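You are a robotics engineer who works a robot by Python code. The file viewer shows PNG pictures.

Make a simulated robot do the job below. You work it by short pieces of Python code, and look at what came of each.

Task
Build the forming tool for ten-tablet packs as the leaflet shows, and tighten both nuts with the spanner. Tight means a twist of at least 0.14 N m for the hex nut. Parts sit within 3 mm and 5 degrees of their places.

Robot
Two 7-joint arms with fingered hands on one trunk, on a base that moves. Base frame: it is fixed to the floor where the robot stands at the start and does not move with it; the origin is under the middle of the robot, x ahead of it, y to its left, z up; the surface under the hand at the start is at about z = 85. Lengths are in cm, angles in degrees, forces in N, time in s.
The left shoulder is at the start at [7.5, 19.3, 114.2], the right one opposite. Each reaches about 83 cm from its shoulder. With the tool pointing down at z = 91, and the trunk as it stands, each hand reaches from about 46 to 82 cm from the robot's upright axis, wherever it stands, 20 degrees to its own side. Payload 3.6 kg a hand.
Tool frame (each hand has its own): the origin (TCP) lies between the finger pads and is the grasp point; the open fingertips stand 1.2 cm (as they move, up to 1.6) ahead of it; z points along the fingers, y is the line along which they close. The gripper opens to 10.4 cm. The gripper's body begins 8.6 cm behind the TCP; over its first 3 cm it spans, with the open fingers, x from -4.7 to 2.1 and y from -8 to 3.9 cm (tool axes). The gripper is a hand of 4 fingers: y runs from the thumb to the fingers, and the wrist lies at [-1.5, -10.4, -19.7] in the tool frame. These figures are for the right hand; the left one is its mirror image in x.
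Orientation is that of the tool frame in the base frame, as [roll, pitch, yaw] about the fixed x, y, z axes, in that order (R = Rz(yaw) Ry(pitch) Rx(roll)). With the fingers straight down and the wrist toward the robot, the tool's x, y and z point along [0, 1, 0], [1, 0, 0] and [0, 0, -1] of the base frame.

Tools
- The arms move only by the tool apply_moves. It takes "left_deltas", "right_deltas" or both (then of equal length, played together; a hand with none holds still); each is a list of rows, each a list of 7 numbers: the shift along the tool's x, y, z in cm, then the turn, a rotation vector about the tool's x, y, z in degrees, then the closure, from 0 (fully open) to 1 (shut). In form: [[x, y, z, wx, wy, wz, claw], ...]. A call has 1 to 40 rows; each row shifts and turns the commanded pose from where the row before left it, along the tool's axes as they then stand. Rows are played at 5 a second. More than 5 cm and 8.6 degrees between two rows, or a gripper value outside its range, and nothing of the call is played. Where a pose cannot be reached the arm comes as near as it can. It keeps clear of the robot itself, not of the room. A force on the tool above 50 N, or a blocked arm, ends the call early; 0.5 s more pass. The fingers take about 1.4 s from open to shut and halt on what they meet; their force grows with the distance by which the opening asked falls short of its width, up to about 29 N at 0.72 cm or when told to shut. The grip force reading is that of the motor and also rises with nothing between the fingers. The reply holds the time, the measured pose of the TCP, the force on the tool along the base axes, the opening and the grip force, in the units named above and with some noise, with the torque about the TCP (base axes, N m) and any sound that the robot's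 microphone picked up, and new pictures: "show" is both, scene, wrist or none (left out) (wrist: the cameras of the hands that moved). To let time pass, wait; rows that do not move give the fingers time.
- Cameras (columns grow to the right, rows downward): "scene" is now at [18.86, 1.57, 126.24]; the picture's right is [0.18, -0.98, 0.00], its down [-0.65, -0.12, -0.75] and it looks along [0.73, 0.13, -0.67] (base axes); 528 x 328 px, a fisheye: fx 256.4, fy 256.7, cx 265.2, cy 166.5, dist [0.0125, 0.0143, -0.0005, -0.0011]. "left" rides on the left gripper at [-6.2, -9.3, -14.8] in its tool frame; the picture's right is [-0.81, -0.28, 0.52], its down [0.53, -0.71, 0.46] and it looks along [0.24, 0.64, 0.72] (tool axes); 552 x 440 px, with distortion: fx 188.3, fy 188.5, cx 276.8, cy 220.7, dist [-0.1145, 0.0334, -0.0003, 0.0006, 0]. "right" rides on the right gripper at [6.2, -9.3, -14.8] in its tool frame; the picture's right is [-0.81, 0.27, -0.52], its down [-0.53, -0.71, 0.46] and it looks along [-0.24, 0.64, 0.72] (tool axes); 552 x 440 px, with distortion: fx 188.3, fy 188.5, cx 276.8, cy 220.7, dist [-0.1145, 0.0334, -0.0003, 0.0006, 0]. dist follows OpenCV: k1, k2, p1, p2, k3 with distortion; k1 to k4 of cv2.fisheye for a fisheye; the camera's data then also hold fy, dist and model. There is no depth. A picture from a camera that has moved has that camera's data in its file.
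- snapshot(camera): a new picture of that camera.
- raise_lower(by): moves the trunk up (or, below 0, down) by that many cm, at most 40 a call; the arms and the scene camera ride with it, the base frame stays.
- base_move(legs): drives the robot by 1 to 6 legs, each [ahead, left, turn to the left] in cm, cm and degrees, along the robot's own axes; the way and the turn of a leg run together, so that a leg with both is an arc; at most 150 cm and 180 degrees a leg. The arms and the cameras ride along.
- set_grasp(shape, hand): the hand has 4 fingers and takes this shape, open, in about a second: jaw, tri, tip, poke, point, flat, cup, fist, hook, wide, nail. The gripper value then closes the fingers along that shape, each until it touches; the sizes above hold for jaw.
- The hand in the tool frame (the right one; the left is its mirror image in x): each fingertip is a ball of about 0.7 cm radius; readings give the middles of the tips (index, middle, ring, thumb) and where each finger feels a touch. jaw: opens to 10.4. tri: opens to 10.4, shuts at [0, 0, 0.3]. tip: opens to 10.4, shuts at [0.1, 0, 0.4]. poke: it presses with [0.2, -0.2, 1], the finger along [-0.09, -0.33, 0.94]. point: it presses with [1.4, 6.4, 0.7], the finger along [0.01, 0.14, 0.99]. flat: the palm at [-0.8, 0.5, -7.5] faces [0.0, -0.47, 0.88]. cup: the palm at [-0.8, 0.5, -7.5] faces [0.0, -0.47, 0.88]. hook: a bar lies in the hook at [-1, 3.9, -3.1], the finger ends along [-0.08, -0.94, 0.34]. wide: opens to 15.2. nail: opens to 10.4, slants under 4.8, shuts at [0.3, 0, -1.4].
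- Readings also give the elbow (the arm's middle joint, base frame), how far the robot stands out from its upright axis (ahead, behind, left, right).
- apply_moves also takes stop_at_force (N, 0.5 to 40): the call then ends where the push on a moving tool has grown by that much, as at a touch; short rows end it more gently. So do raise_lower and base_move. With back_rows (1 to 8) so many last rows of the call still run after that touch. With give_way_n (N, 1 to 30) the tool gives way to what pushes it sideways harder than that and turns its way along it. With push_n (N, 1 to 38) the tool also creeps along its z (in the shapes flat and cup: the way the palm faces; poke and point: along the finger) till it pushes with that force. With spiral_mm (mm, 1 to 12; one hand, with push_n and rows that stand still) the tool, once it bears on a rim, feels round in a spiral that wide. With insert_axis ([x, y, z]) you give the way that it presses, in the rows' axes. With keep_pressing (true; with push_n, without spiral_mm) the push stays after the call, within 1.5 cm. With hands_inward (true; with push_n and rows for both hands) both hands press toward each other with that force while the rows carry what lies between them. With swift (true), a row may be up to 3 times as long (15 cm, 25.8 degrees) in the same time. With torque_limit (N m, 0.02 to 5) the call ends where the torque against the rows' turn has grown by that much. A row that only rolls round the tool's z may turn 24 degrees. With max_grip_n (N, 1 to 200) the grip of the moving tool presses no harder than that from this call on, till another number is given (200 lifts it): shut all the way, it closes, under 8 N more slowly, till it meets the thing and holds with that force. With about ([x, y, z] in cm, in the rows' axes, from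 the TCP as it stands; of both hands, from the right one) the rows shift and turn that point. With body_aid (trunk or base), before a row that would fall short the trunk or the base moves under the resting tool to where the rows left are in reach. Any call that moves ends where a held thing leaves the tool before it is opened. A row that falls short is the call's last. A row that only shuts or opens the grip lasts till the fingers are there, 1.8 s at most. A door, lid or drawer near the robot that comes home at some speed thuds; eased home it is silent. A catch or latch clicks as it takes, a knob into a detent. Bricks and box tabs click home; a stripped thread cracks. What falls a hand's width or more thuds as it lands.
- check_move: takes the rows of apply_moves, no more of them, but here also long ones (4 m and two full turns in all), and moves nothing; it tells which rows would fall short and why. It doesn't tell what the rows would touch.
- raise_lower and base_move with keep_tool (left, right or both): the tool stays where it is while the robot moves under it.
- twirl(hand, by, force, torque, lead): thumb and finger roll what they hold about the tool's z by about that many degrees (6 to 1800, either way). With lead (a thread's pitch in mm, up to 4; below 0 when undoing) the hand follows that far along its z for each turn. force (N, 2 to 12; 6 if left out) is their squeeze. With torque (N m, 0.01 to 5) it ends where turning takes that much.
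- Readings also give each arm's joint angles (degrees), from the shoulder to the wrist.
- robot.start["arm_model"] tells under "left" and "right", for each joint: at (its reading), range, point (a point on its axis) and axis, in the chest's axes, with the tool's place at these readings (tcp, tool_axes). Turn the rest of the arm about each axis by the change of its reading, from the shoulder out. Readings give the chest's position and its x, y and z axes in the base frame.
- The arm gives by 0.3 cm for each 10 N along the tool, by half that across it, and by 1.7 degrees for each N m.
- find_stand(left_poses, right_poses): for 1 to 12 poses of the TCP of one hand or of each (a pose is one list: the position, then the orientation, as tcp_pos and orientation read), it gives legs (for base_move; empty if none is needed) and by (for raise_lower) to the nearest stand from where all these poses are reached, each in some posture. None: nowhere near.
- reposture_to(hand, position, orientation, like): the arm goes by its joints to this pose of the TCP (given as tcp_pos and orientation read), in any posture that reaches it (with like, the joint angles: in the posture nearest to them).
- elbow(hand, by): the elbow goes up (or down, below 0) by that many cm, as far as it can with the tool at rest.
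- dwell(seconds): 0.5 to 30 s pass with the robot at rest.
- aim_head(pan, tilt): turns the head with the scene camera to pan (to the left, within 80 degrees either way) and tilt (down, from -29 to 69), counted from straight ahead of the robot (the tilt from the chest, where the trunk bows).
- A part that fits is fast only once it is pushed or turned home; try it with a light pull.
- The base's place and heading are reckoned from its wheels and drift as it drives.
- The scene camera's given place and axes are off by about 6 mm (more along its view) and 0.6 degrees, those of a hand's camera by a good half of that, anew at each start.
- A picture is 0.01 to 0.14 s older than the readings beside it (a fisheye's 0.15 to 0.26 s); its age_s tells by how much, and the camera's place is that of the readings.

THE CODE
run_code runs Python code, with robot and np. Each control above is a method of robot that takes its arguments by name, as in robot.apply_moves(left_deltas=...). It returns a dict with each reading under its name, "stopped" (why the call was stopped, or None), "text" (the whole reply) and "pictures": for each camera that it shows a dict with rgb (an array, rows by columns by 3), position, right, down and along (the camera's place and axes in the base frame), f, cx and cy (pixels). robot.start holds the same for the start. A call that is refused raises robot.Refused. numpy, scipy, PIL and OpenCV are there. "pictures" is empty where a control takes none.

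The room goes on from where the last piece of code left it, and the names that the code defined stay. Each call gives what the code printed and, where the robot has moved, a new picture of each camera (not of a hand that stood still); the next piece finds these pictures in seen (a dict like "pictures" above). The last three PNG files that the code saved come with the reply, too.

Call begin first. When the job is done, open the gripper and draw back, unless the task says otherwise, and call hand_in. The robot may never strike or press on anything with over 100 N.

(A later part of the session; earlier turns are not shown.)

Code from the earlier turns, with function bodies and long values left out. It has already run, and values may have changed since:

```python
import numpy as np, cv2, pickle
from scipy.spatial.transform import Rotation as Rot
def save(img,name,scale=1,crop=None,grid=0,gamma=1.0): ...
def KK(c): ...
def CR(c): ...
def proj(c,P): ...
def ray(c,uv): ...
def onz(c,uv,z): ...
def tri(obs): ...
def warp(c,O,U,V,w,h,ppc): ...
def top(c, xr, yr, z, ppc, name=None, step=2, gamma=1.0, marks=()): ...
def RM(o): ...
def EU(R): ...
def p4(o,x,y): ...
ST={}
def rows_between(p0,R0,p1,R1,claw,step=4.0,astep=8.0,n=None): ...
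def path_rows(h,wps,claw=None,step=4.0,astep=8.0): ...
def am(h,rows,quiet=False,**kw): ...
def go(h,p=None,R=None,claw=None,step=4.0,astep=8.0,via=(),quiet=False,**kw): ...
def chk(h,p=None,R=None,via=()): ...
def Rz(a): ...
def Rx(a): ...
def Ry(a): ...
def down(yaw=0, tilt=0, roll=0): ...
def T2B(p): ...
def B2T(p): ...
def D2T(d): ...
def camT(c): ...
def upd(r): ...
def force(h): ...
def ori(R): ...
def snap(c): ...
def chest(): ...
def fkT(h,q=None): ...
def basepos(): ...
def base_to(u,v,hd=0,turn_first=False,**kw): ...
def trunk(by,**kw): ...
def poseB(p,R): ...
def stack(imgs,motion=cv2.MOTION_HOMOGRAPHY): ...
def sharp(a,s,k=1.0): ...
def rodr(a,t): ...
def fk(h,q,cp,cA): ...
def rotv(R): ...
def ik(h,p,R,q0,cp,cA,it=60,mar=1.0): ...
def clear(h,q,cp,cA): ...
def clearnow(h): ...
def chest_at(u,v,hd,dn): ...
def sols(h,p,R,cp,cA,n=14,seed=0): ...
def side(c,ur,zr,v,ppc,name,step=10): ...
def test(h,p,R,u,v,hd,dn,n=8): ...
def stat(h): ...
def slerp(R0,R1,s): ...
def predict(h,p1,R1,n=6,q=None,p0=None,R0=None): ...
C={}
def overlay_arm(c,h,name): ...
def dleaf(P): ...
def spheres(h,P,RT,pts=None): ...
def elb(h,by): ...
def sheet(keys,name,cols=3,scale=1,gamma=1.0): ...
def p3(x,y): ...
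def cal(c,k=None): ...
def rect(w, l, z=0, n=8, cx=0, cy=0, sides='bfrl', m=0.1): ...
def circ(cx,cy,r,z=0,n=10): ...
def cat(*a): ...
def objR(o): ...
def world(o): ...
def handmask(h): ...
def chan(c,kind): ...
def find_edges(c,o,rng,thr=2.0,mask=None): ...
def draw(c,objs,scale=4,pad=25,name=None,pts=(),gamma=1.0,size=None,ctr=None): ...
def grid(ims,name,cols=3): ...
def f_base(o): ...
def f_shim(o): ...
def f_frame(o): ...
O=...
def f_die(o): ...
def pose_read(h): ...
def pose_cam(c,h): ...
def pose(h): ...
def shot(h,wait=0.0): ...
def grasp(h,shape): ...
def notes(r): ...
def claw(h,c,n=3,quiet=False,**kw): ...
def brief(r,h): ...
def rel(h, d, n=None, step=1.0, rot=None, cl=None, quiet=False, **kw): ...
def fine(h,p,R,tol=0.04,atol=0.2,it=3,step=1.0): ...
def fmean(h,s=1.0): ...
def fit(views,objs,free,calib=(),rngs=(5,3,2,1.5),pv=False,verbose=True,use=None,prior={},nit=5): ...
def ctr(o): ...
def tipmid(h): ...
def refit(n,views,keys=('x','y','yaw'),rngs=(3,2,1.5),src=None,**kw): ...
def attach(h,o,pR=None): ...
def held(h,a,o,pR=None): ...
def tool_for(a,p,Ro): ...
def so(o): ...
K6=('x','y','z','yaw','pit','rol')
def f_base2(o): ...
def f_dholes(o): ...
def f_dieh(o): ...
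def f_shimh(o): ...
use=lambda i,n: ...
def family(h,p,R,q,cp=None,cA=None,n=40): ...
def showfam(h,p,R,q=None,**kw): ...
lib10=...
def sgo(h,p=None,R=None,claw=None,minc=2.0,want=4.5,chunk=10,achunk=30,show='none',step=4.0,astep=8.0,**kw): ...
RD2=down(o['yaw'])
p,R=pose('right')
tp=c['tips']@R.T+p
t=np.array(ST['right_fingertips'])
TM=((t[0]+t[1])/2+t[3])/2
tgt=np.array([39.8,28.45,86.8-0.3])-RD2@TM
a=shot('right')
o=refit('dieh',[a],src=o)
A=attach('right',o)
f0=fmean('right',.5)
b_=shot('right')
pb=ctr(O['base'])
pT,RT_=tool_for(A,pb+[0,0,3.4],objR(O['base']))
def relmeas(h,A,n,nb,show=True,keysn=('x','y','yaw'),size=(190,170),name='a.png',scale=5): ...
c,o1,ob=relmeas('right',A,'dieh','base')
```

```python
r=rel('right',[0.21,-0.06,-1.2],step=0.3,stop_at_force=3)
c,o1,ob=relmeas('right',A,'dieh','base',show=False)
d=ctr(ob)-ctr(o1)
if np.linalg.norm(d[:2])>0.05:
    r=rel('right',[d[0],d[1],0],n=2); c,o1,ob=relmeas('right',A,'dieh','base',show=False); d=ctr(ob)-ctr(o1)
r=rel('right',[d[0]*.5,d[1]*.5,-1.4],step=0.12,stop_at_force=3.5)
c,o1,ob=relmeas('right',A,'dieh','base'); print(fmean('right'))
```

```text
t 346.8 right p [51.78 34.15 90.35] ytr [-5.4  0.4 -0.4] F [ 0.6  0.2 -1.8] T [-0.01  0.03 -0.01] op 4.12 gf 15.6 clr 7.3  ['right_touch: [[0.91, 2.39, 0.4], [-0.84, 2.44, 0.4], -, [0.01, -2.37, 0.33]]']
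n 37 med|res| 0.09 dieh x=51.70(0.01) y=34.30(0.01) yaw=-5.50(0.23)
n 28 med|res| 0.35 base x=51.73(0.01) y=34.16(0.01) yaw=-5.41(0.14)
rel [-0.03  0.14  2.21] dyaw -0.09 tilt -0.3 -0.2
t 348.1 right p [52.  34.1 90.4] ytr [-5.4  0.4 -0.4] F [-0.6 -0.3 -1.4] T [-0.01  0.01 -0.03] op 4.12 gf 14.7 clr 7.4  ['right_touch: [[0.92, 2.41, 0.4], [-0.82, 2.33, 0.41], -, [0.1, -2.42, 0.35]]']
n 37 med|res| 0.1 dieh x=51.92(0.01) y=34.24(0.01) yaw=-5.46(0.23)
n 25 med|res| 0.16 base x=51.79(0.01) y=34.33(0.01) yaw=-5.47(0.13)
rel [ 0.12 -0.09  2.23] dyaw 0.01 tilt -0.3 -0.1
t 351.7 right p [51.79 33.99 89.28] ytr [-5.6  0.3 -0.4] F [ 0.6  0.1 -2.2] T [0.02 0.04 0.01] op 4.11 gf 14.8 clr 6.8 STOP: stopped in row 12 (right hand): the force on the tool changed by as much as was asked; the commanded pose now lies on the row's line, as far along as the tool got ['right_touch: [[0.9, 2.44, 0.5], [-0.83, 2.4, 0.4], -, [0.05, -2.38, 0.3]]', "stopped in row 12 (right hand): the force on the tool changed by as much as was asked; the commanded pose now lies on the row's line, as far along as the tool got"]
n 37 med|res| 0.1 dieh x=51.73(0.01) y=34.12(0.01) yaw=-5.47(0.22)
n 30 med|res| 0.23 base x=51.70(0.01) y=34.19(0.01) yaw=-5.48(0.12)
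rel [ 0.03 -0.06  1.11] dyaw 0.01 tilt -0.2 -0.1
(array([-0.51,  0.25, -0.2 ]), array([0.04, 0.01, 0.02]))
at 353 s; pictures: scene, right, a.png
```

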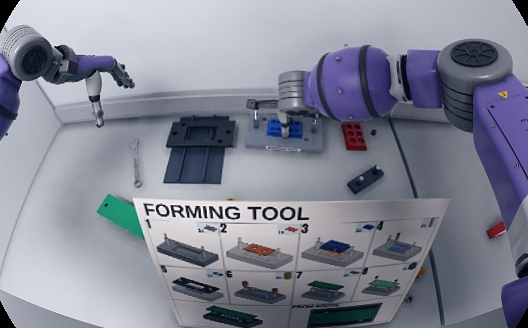

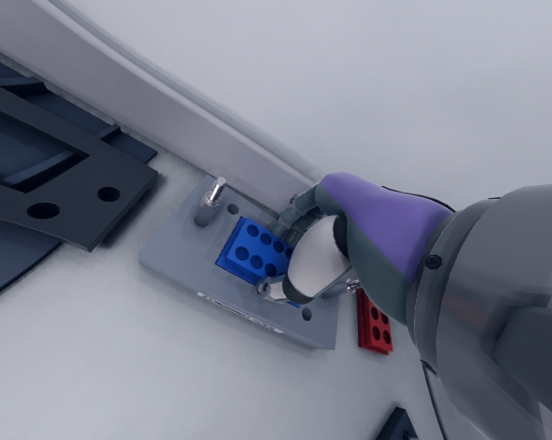

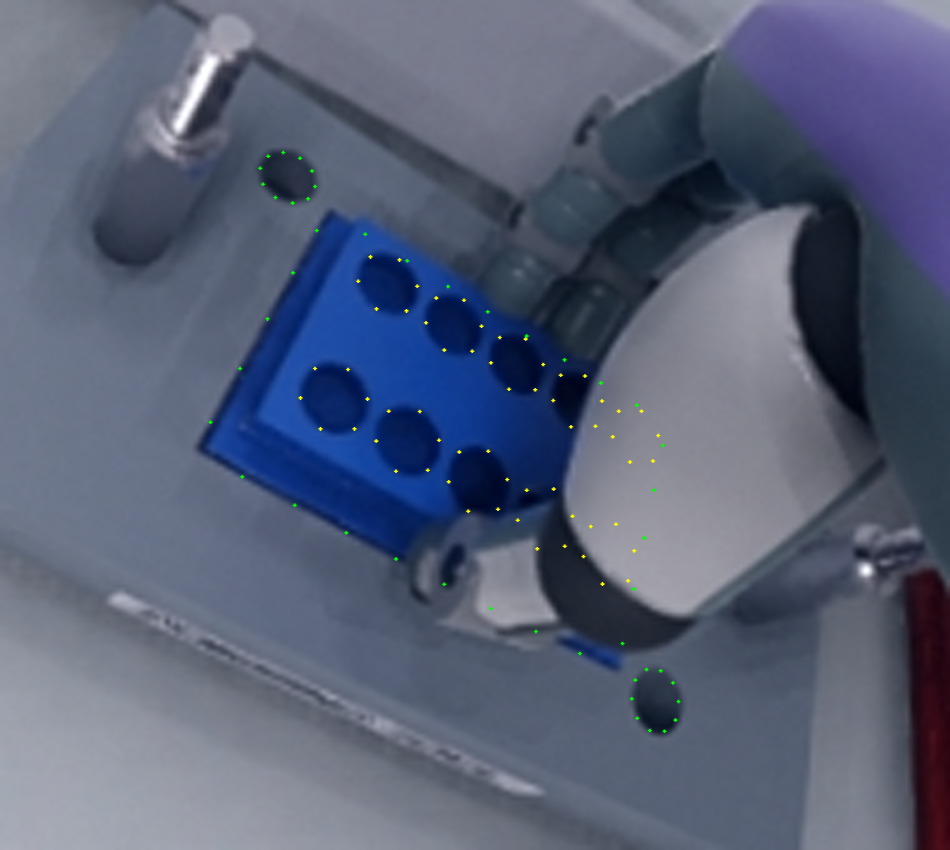

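```python
r=claw('right',.42,n=4)
r=rel('right',[0,0,4],step=1)
sgo('right',[49,28,98],down(0))
C['r13']=shot('right',.5)
sgo('right',[48,24,98],down(45))
C['r14']=shot('right',.5)
OB={'dieh':dict(O['dieh'],x=51.77,y=34.3,z=88.9,yaw=-5.4),'dholes':dict(O['dholes'])}
cs,D=fit([C['r13'],C['r14']],OB,[('dieh',k) for k in K6],pv=True,rngs=(2.5,1.5))
grid([draw(c,list(OB.values()),5,size=(150,120)) for c in cs],'a.png',2)
```

```text
right claw 0.42 op 6.12 gf 0.0 tips [[0.9, 3.78, 0.44], [-0.89, 3.81, 0.42], [-2.49, -0.72, -5.62], [0.0, -3.82, 0.29]] F [-0.5  0.   0. ] ['left_mean force: [0.2, 0.2, 0.16]', 'right_mean force: [-0.17, 0.08, -0.17]']
t 356.2 right p [51.85 34.17 93.12] ytr [-5.3  0.5 -0.3] F [-0.3 -0.8 -0.4] T [-0.03 -0.01  0.01] op 6.12 gf 0.1 clr 8.4  []
right at [49.09 27.74 98.27] [-0.2 -0.2  0. ] q [ 119.   33. -121.   99.   54.  -53.   85.] clear 11.4 op 6.12 F [-0.1 -0.1  0. ]
right at [48.05 24.06 97.99] [45.  -0.2  0. ] q [ 116.   46. -118.   92.   97.  -31.   -1.] clear 11.6 op 6.12 F [ 0.3  0.2 -0.4]
n 160 med|res| 0.08 dieh x=51.82(0.02) y=34.25(0.01) z=88.99(0.04) yaw=-5.71(0.20) pit=0.04(0.45) rol=-0.08(0.38)
dholes
at 360 s; pictures: scene, right, a.png
```

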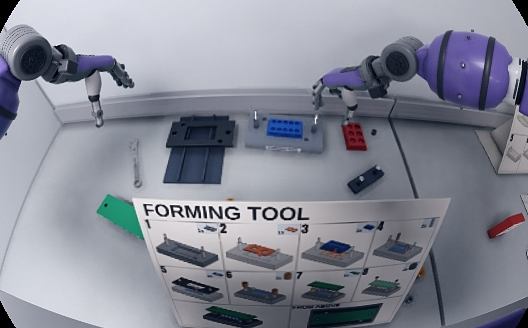

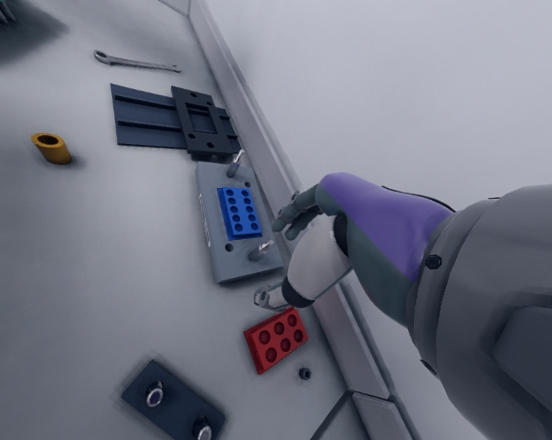

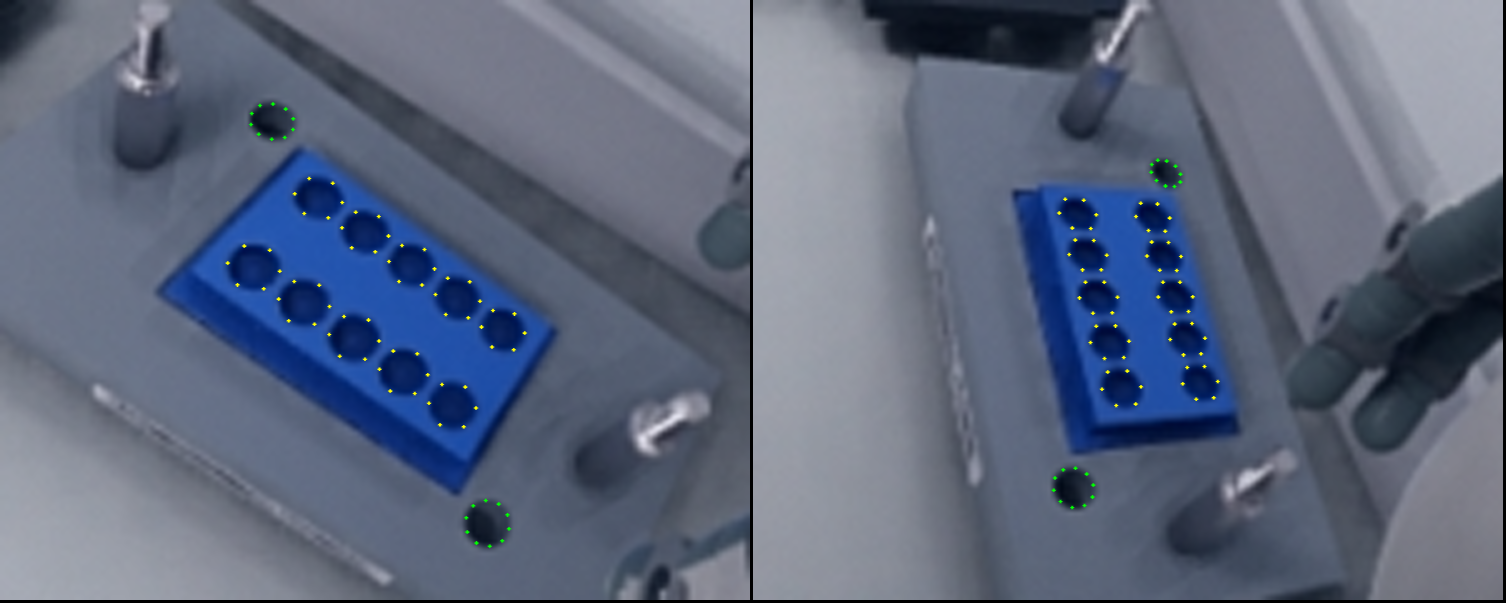

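```python
def crops(keys,P,size=(90,90),scale=5,name='a.png',cols=3,pts=(),objs=(),gamma=1.0,step=10):
    ims=[]
    for k in keys:
        c=cal(C[k] if isinstance(k,str) else k); m=proj(c,np.array(P,float)); H,W=c['rgb'].shape[:2]
        x0=int(np.clip(m[0]-size[0]/2,0,W-size[0])); y0=int(np.clip(m[1]-size[1]/2,0,H-size[1]))
        img=draw(c,list(objs),scale,pts=pts,size=size,ctr=P,gamma=gamma)
        for x in range((x0//step+1)*step,x0+size[0],step):
            X=int((x-x0+.5)*scale); cv2.line(img,(X,0),(X,6),(255,255,0),1); cv2.putText(img,str(x),(X-12,18),0,.38,(255,0,0),1)
        for y in range((y0//step+1)*step,y0+size[1],step):
            Y=int((y-y0+.5)*scale); cv2.line(img,(0,Y),(6,Y),(255,255,0),1); cv2.putText(img,str(y),(8,Y+4),0,.38,(255,0,0),1)
        if isinstance(k,str): cv2.putText(img,k,(img.shape[1]-50,img.shape[0]-8),0,.6,(0,255,0),1)
        ims.append(img)
    grid(ims,name,cols)
sgo('right',[46,12,96],down(60)); C['r15']=shot('right',.5)
sgo('right',[38,5,96],down(55,15)); C['r16']=shot('right',.5)
crops(['r1','r7','r12','r14','r15','r16'],[38,13,87],size=(110,110),gamma=.7)
```

```text
right at [45.98 11.92 96.11] [59.7 -0.2 -0.1] q [ 103.   59. -104.   80.  121.  -46.  -53.] clear 13.5 op 6.11 F [ 1.1  0.5 -0.9]
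right at [38.06  4.96 95.9 ] [55.6 14.6 -0.1] q [ 90.  81. -96.  92. 144. -40. -81.] clear 14.1 op 6.11 F [-0.7  0.2 -0.4]
at 365 s; pictures: scene, right, a.png
```

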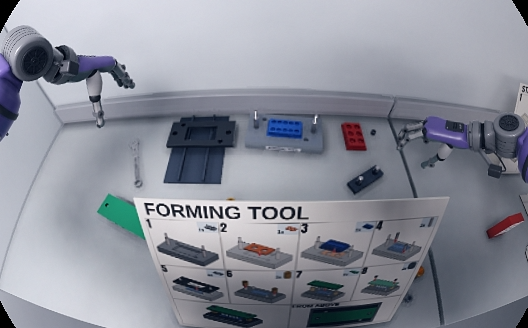

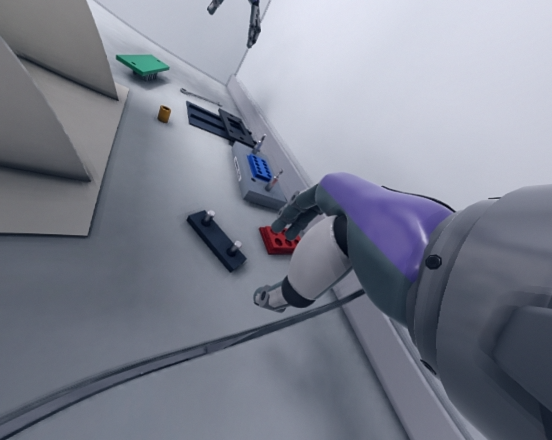

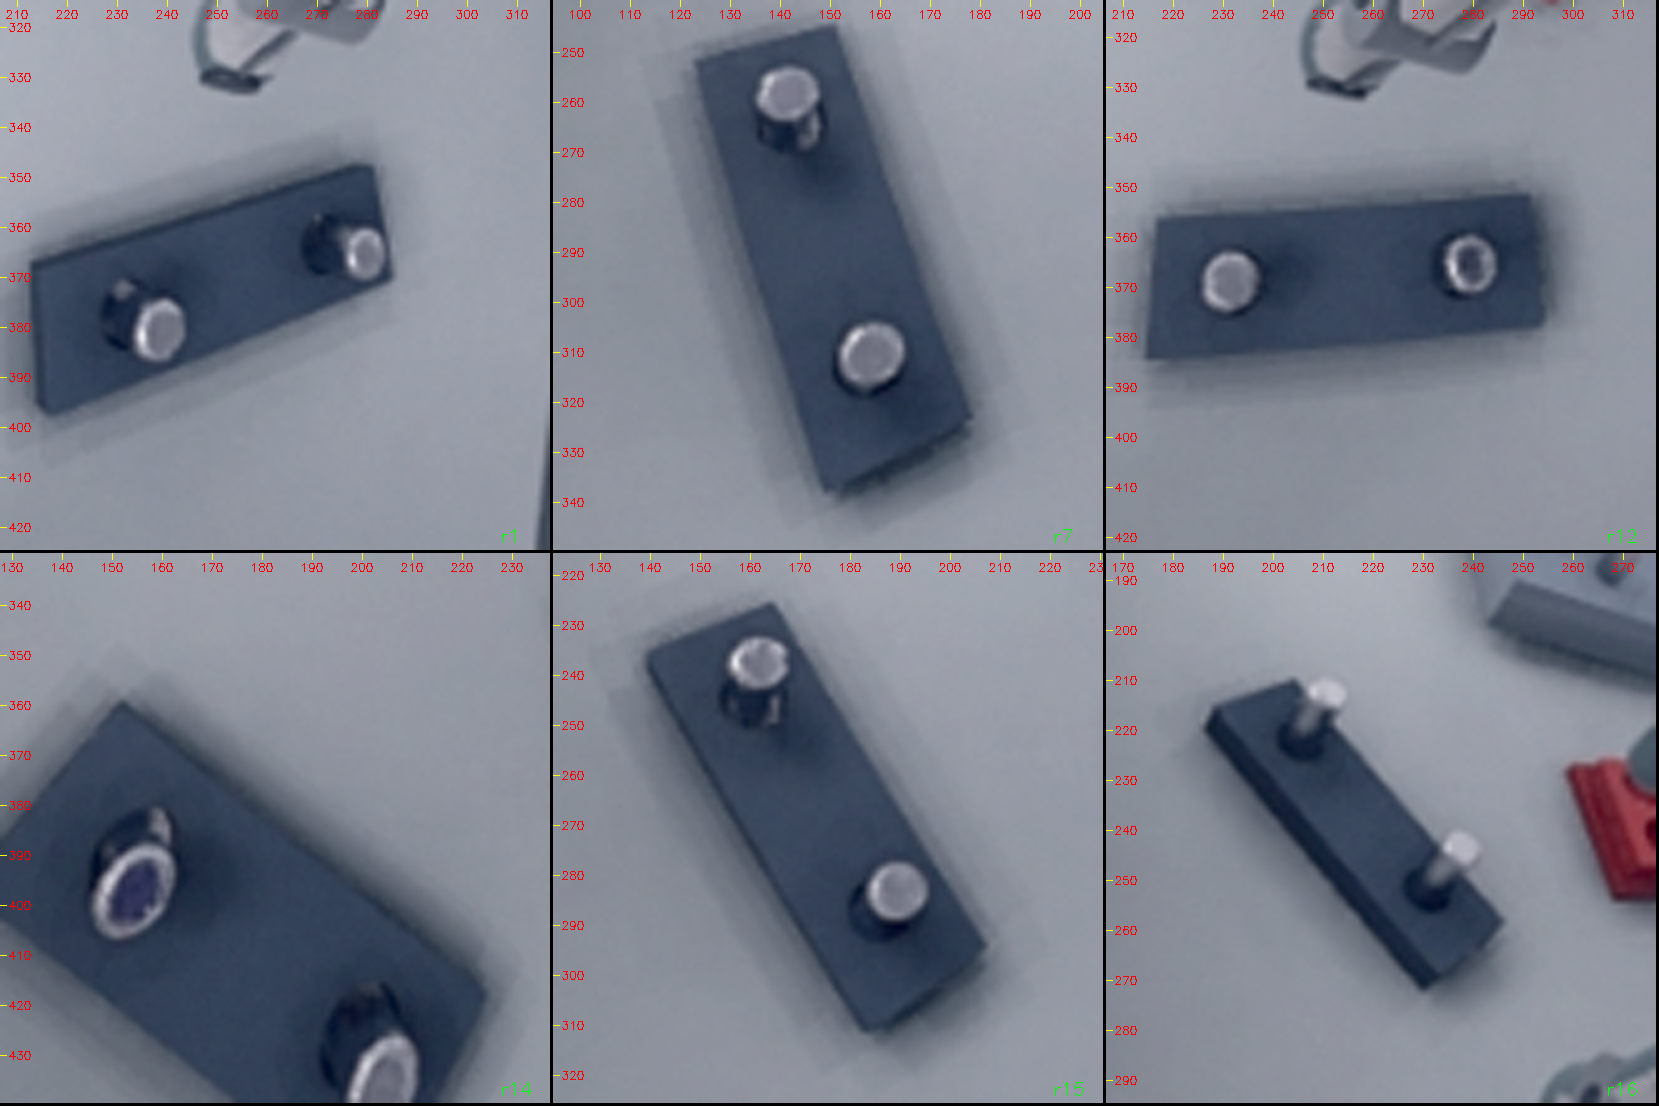

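```python
def T(*obs): 
    P,e=tri([(cal(C[k] if isinstance(k,str) else k),uv) for k,uv in obs]); print(P,e); return P
d1=T(('r1',(238.5,380.3)),('r7',(141.6,258)),('r12',(231.3,368.6)),('r15',(161.6,237.3)),('r16',(210.6,212.6)))
d2=T(('r1',(279.5,365)),('r7',(158.3,310.2)),('r12',(279.4,365.1)),('r15',(189.3,283)),('r16',(237.6,243.6)))
rest=T(('r1',(213,367)),('r7',(123,252)),('r12',(217,356)),('r15',(139.2,235.6)))
def f_disc(o): return cat((circ(0,0,o['r'],n=14),o.get('pol',-1)))
OD={'d1':dict(fn=f_disc,x=d1[0],y=d1[1],z=d1[2],yaw=0,r=.55),'d2':dict(fn=f_disc,x=d2[0],y=d2[1],z=d2[2],yaw=0,r=.55)}
fit([C[k] for k in('r1','r7','r12','r15')],OD,[(n,k) for n in OD for k in 'xyzr'],rngs=(2,1.5),pv=True)
crops(['l4','l8','l12','r3','r9','r13'],[52.5,41.9,91],size=(80,110),gamma=.8,scale=5,cols=6)
crops(['l3','l13','l14','r1','r9','r10'],[51.06,26.7,91],size=(80,110),gamma=.8,scale=5,cols=6,name='b.png')
```

```text
[36.16 16.52 88.58] [0.7, 0.5, 1.0, 0.5, 0.5]
[39.22 11.36 88.57] [0.7, 0.3, 0.6, 0.7, 0.5]
[34.92 18.63 84.48] [13.7, 14.7, 13.2, 12.4]
n 112 med|res| 0.09 d1 x=36.16(0.03) y=16.50(0.03) z=88.47(0.08) r=0.60(0.01)
d2 x=39.22(0.03) y=11.32(0.03) z=88.44(0.09) r=0.60(0.01)
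at 365 s; pictures: none, as the robot has not moved
```

```python
crops(['l4','l8','l12','r3','r9','r13'],[52.5,41.9,91],size=(110,100),gamma=.8,scale=5,cols=3)
crops(['l3','l13','l14','r1','r9','r10'],[51.06,26.7,91],size=(110,100),gamma=.8,scale=5,cols=3,name='b.png')
```

```text
at 365 s; pictures: a.png, b.png
```

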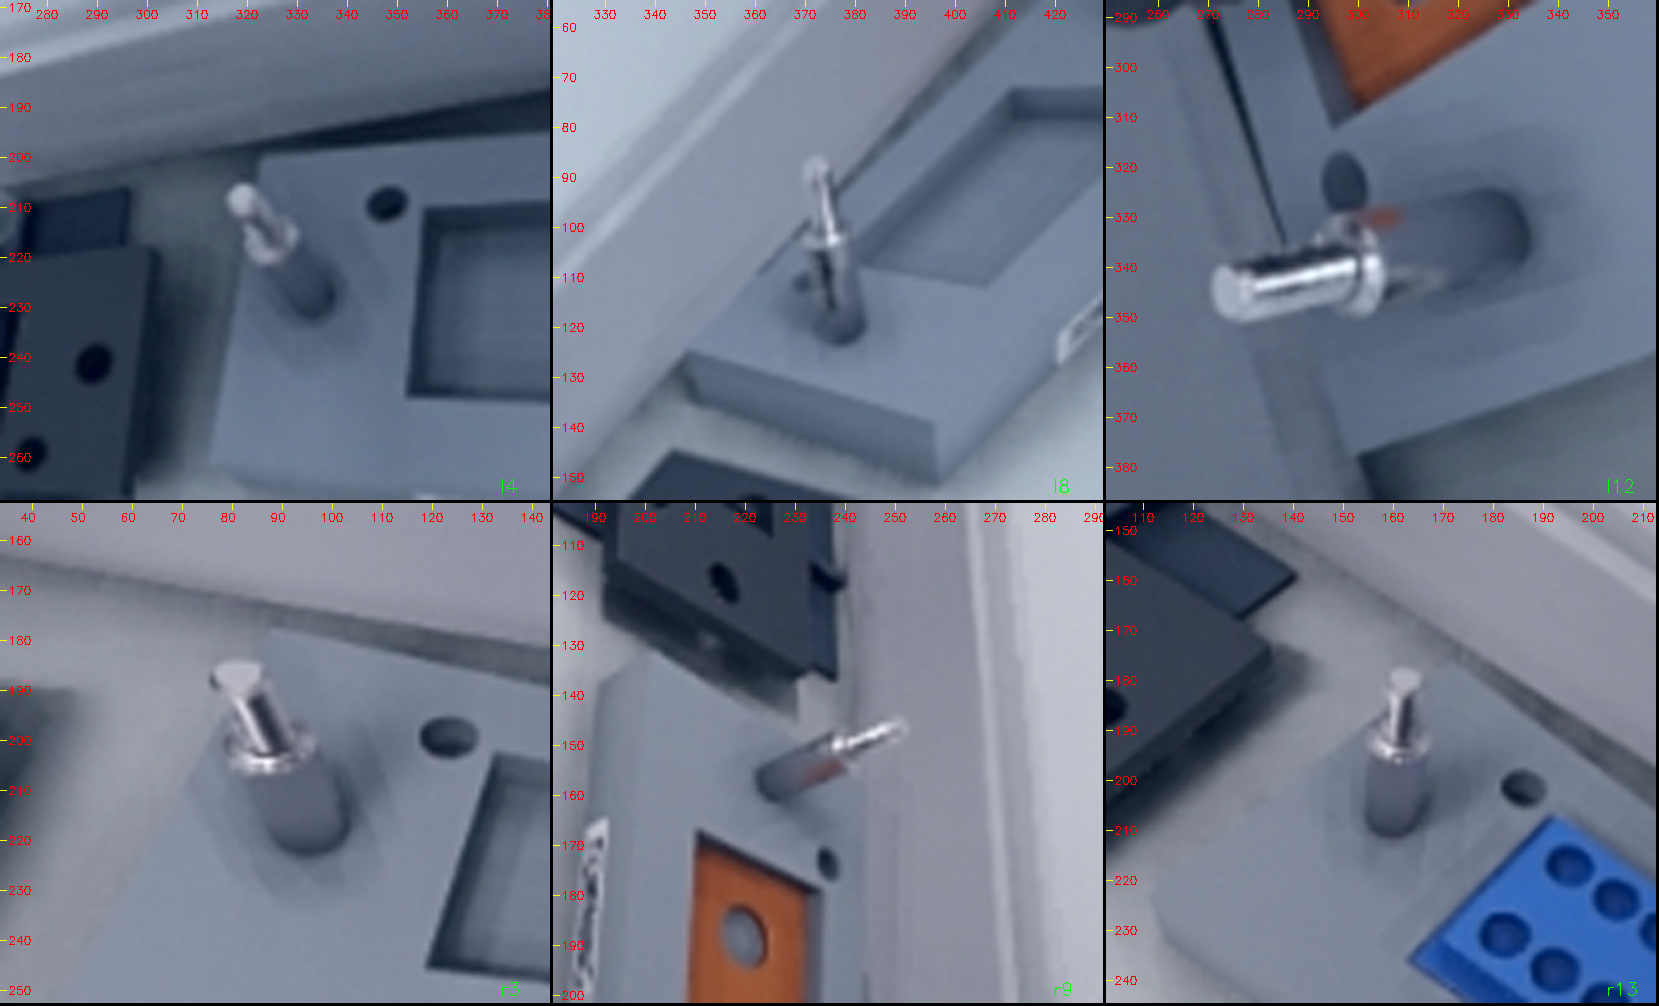

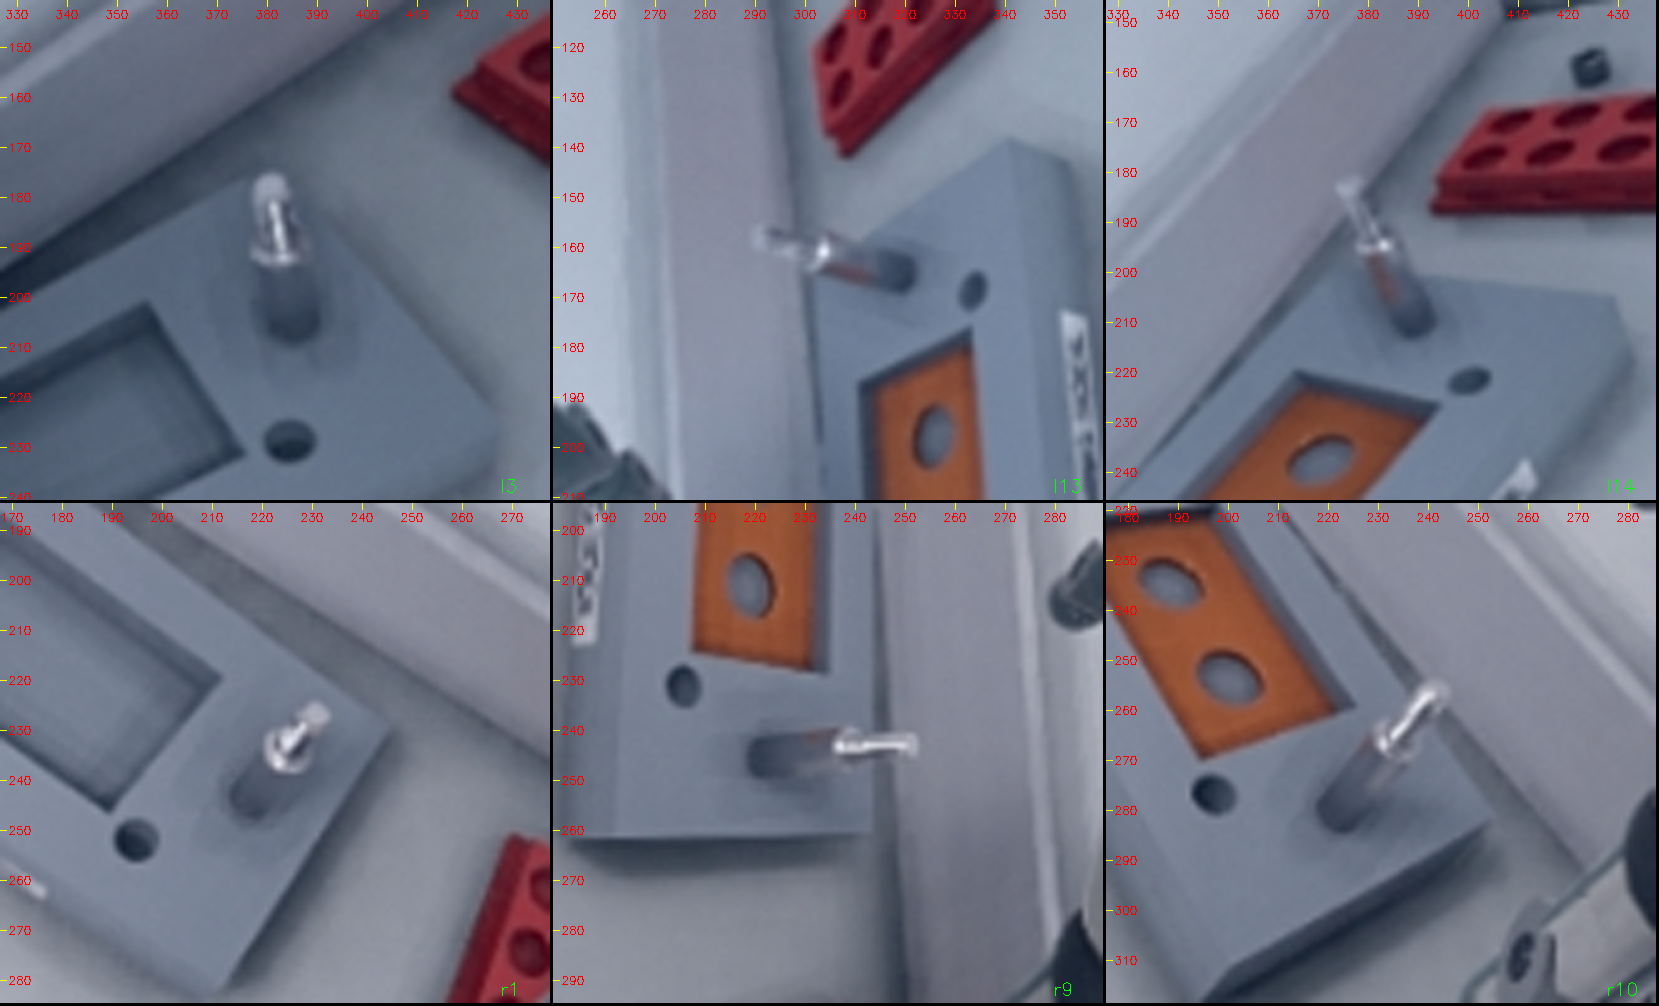

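```python
sL=T(('l4',(319.0,208.4)),('l8',(372.3,88.3)),('l12',(275.3,345.2)),('r3',(81.3,187.3)),('r9',(250,146.6)),('r13',(162.2,180.2)))
shL=T(('l4',(324.7,216.3)),('l12',(299,340)),('r3',(87.3,201)),('r9',(239,150.7)),('r13',(161,192)))
sR=T(('l3',(380.6,178)),('l13',(292,158)),('l14',(376,183)),('r1',(230.6,227)),('r10',(241,257)),('r9',(250.6,243)))
def bpt(a,b,z): return np.array([O['base']['x'],O['base']['y'],0])+Rz(O['base']['yaw'])@np.array([a,b,0])+[0,0,z]
print(bpt(0,7.6,94),bpt(0,-7.6,94),bpt(3.1,5.7,88),bpt(-3.1,-5.7,88))
O['d1'],O['d2']=OD['d1'],OD['d2']
grasp('right','tip'); claw('right',.72,n=5)
R1=down(60); TM=tipmid('right'); tgt=ctr(O['d1'])+[0,0,-0.7]-R1@TM
sgo('right',tgt+[0,0,6],R1); sgo('right',tgt+[0,0,2.2],R1); fine('right',tgt+[0,0,2.2],R1,tol=.08)
c=shot('right',.5); c['mask']=np.zeros((440,552),np.uint8); p,R=pose('right'); tp=c['tips'][[0,3]]@R.T+p; print(tp,tp.mean(0))
draw(c,[O['d1'],O['d2']],6,size=(130,130),name='a.png',pts=np.vstack([tp,tp-[0,0,2.2]]),ctr=p);
```

```text
[52.57 41.91 93.82] [0.1, 0.4, 1.2, 0.6, 1.1, 1.8]
[52.58 41.94 91.55] [0.7, 0.9, 0.9, 1.5, 1.7]
[51.1  26.76 93.77] [1.1, 0.7, 0.8, 0.4, 0.6, 0.7]
[52.48 41.86 94.  ] [51.06 26.73 94.  ] [55.39 39.68 88.  ] [48.15 28.91 88.  ]
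right claw 0.72 op 2.74 gf 0.1 tips [[0.04, 2.07, 0.39], [-0.93, -0.42, -4.7], [-2.47, -0.67, -5.45], [-0.05, -2.18, 0.3]] F [-0.5 -0.9 -0.3] ['left_mean force: [0.0, -0.05, 0.05]', 'right_mean force: [-0.01, -0.04, 0.13]']
right at [36.38 16.26 94.22] [60.1 -0.3 -0. ] q [ 133.   60. -148.  108.  124.  -20.  -45.] clear 4.8 op 2.74 F [-0.7 -0.4  0.2]
right at [36.32 16.58 90.38] [59.8 -0.2 -0.2] q [ 121.   60. -140.  106.  116.  -18.  -42.] clear 4.1 op 2.74 F [ 0.6  0.6 -0.3]
right fine [36.04 16.59 90.26] [60.  -0.1  0. ] err [-0.14  0.03 -0.06] clr 4.0
[[37.05 18.38 89.87]
 [35.01 14.65 89.97]] [36.03 16.51 89.92]
at 375 s; pictures: scene, right, a.png
```

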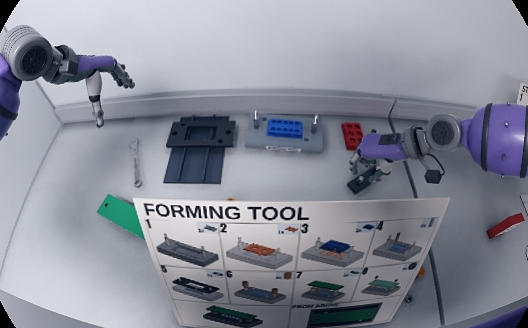

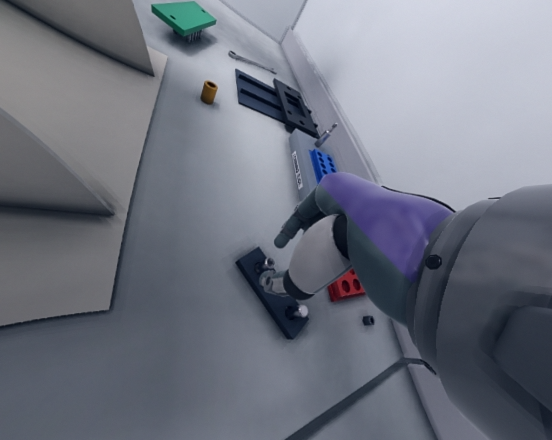

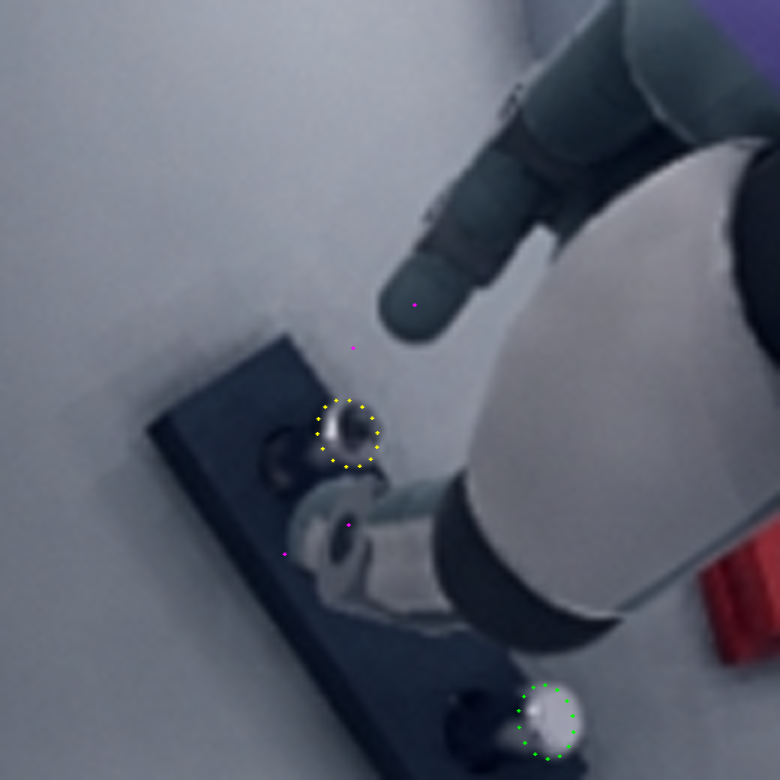

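```python
r=rel('right',[0.19,-0.05,-2.15],step=0.4,stop_at_force=3)
a=shot('right')
r=claw('right',1.0,n=5,max_grip_n=10)
b_=shot('right'); pg,Rg=pose('right'); print(pg+Rg@tipmid('right'))
r=rel('right',[0,0,3.5],step=0.4)
c=shot('right',.5)
crops([a,b_],pg,size=(80,80),scale=7,cols=3,name='a.png'); crops([c],pose('right')[0],size=(80,80),scale=7,cols=1,name='b.png')
```

```text
t 376.5 right p [36.13 16.6  88.07] ytr [60.1 -0.2  0. ] F [ 0.1 -0.3  1.1] T [0.03 0.01 0.01] op 2.74 gf 0.1 clr 3.8  []
right claw 1.0 op 0.73 gf 4.4 tips [[0.11, 0.96, 0.37], [-0.86, -0.39, -5.66], [-2.52, -0.57, -6.31], [-0.04, -1.37, 0.31]] F [0.6 0.6 0.6] ['left_mean force: [0.0, -0.14, -0.03]', 'right_mean force: [0.31, 0.08, 0.09]', 'right_touch: [[0.0, 0.39, 0.37], -, -, [-0.08, -0.78, 0.28]]']
[35.98 16.44 87.75]
t 380.8 right p [35.95 16.51 91.59] ytr [60.1 -0.1  0. ] F [-0.3 -0.3 -0.6] T [ 0.03 -0.    0.  ] op 0.75 gf 4.2 clr 4.1  ['right_touch: [[-0.02, 0.43, 0.45], -, -, [-0.13, -0.7, 0.29]]']
at 381 s; pictures: scene, right, a.png, b.png
```

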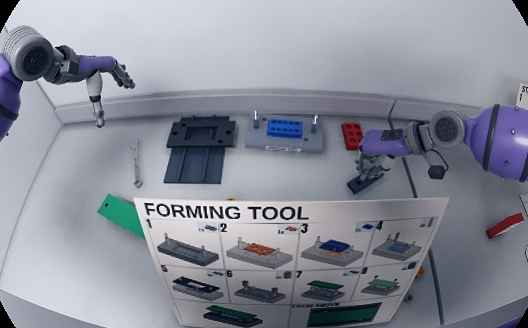

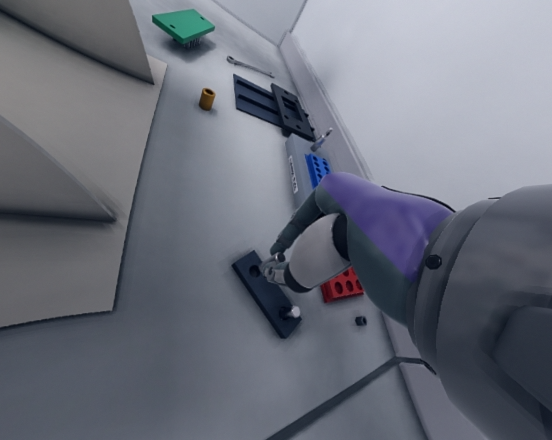

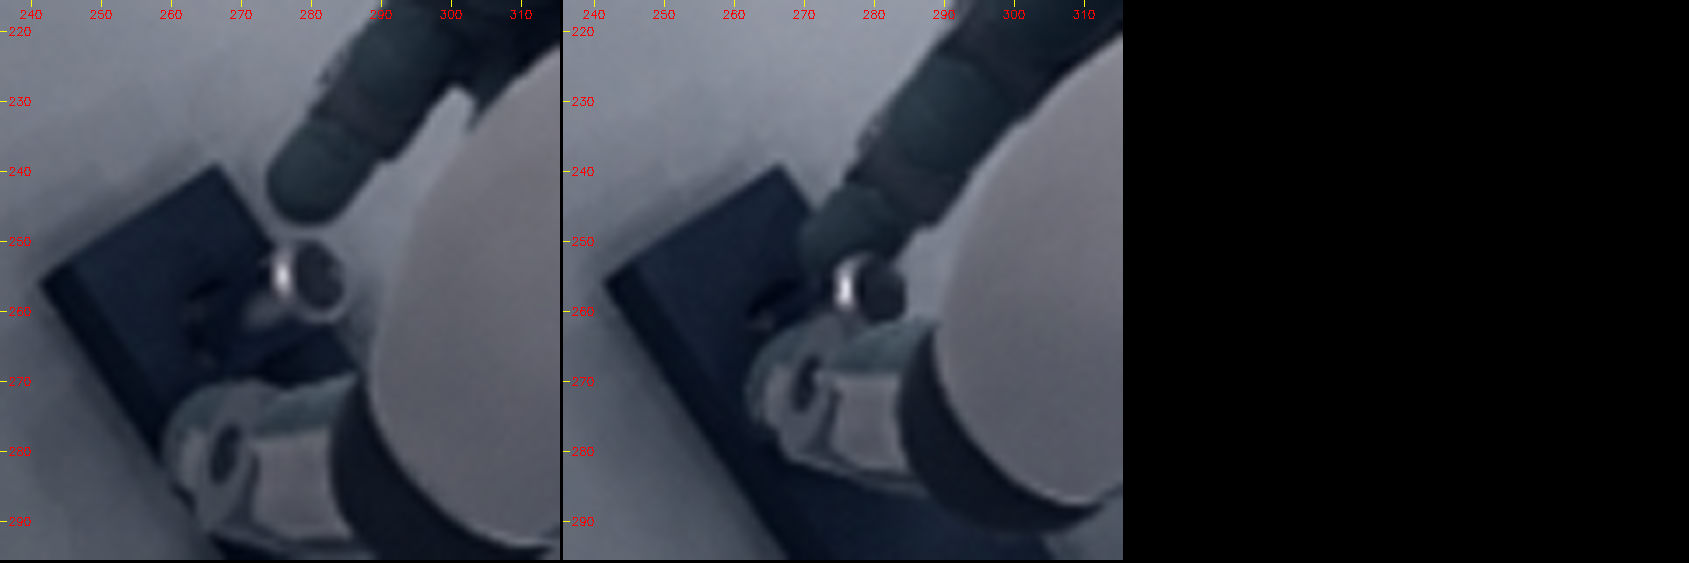

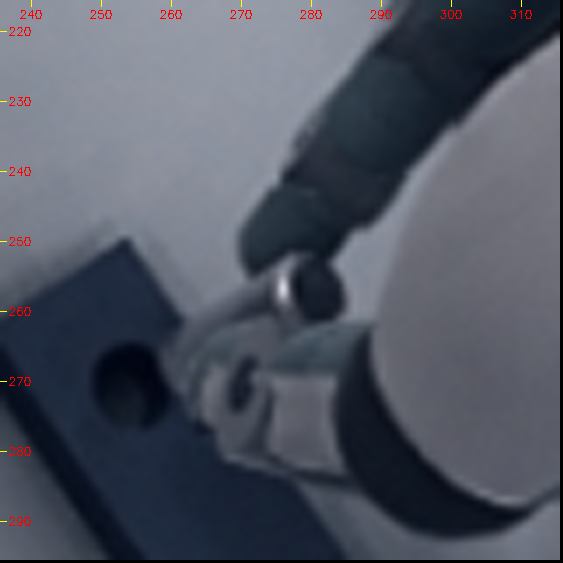

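```python
sgo('right',[42,22,96],down(40),step=2.5)
R1=down(15)
sgo('right',[45,34,96],R1,step=2.5)
sgo('left',[46,56,101],down(-25))
a=shot('right',.5); b_=shot('left'); p,R=pose('right')
top_=p+R@np.array([0,-0.2,-0.4]); 
crops([a,b_],top_+[0,0,-1.5],size=(80,80),scale=9,cols=2,pts=[top_,top_-[0,0,3.2]])
```

```text
right at [42.01 22.08 95.95] [40.1  0.1 -0.2] q [ 114.   56. -118.  108.   71.  -32.   22.] clear 8.1 op 0.7 F [ 0.2  0.2 -0.5]
right at [44.85 34.22 96.04] [15.4 -0.1  0.1] q [ 106.   34. -108.  105.   47.  -57.   74.] clear 7.6 op 0.68 F [-0.4 -0.6  0.9]
left at [ 45.88  55.98 101.04] [-24.9  -0.2  -0. ] q [ 79.  51. -62. 104.  60. -64.  24.] clear 12.5 op 9.86 F [ 0.1 -0.7  0.7]
at 387 s; pictures: scene, right, left, a.png
```

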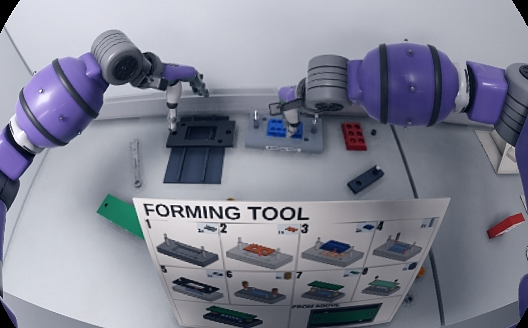

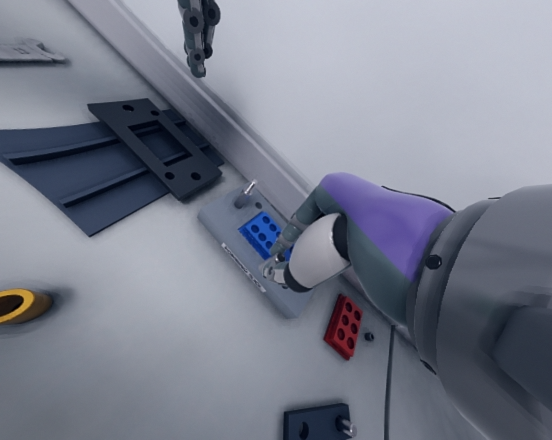

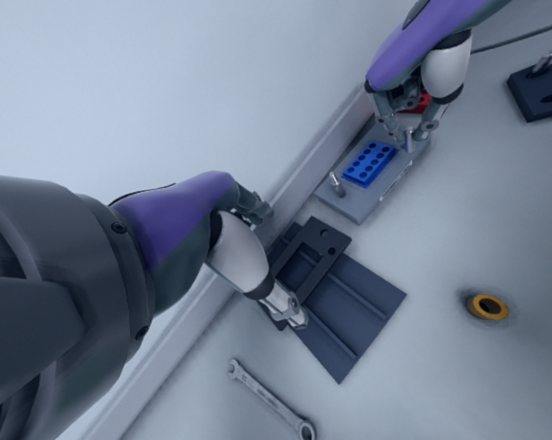

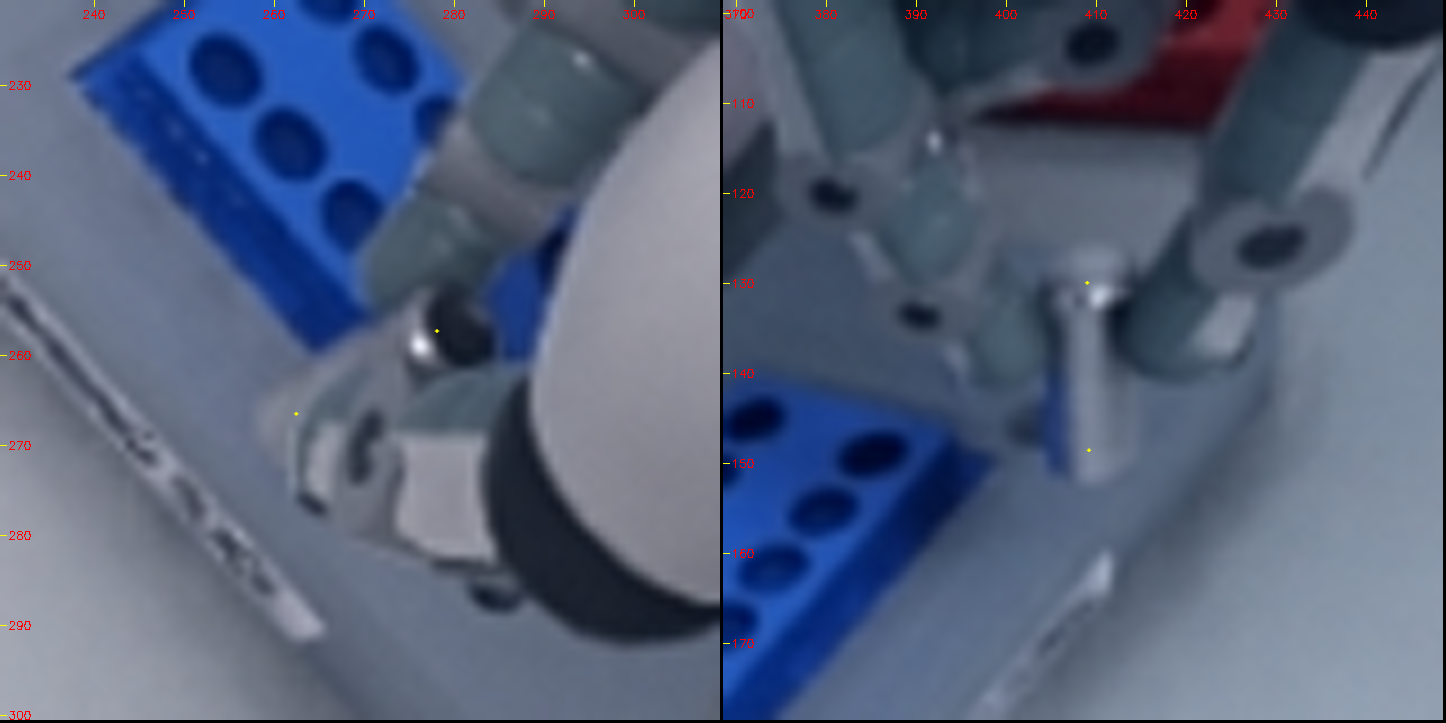

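```python
tp_=T((a,(279.3,256.8)),(b_,(409.3,128.8))); bt_=T((a,(262.3,266.8)),(b_,(409.2,148.3)))
print((tp_-p)@R,(bt_-p)@R,(bt_-tp_))
DT=np.array([-0.03,-0.17,-0.42]); DB=np.array([0.0,-0.17,2.9])
hole=bpt(3.1,5.7,88); pT=hole+[0,0,0.6]-R1@DB; print(pT)
sgo('left',[47,60,101],down(-30))
sgo('right',[50,35,97.5],R1,step=2.5)
sgo('right',[pT[0],pT[1],97.5],R1,step=2)
sgo('right',pT+[0,0,1],R1,step=1.5,chunk=3,stop_at_force=4); fine('right',pT,R1,tol=.08)
a=shot('right',.5); b_=shot('left'); p,R=pose('right')
crops([a,b_],p+R@DB,size=(80,80),scale=9,cols=2,pts=[p+R@DT,p+R@DB],objs=[O['dholes']])
```

```text
[44.64 34.   96.66] [0.2, 0.2]
[44.65 34.   93.28] [0.2, 0.2]
[-0.01 -0.22 -0.58] [-0.01 -0.22  2.79] [ 0.   -0.   -3.38]
[55.55 39.73 91.5 ]
left at [ 47.04  60.14 100.94] [-30.3   0.2   0.2] q [ 79.  54. -61.  98.  69. -60.   8.] clear 15.3 op 9.86 F [-0.2 -0.5  0.6]
right at [50.21 35.1  97.33] [14.8 -0.2  0.1] q [ 107.   28. -106.   91.   55.  -53.   65.] clear 8.0 op 0.73 F [ 0.3 -0.5  0.5]
right at [55.4  39.7  97.48] [15.1  0.  -0.1] q [ 105.   16. -105.   70.   62.  -50.   55.] clear 7.2 op 0.73 F [-0.2 -0.5 -0.1]
right at [55.64 39.75 92.47] [14.9  0.2  0. ] q [  99.   13. -105.   65.   58.  -46.   56.] clear 4.8 op 0.65 F [-0.4 -0.3  0. ]
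right fine [55.54 39.83 91.58] [15.   0.1  0. ] err [-0.01  0.1   0.08] clr 4.3
at 396 s; pictures: scene, right, left, a.png
```

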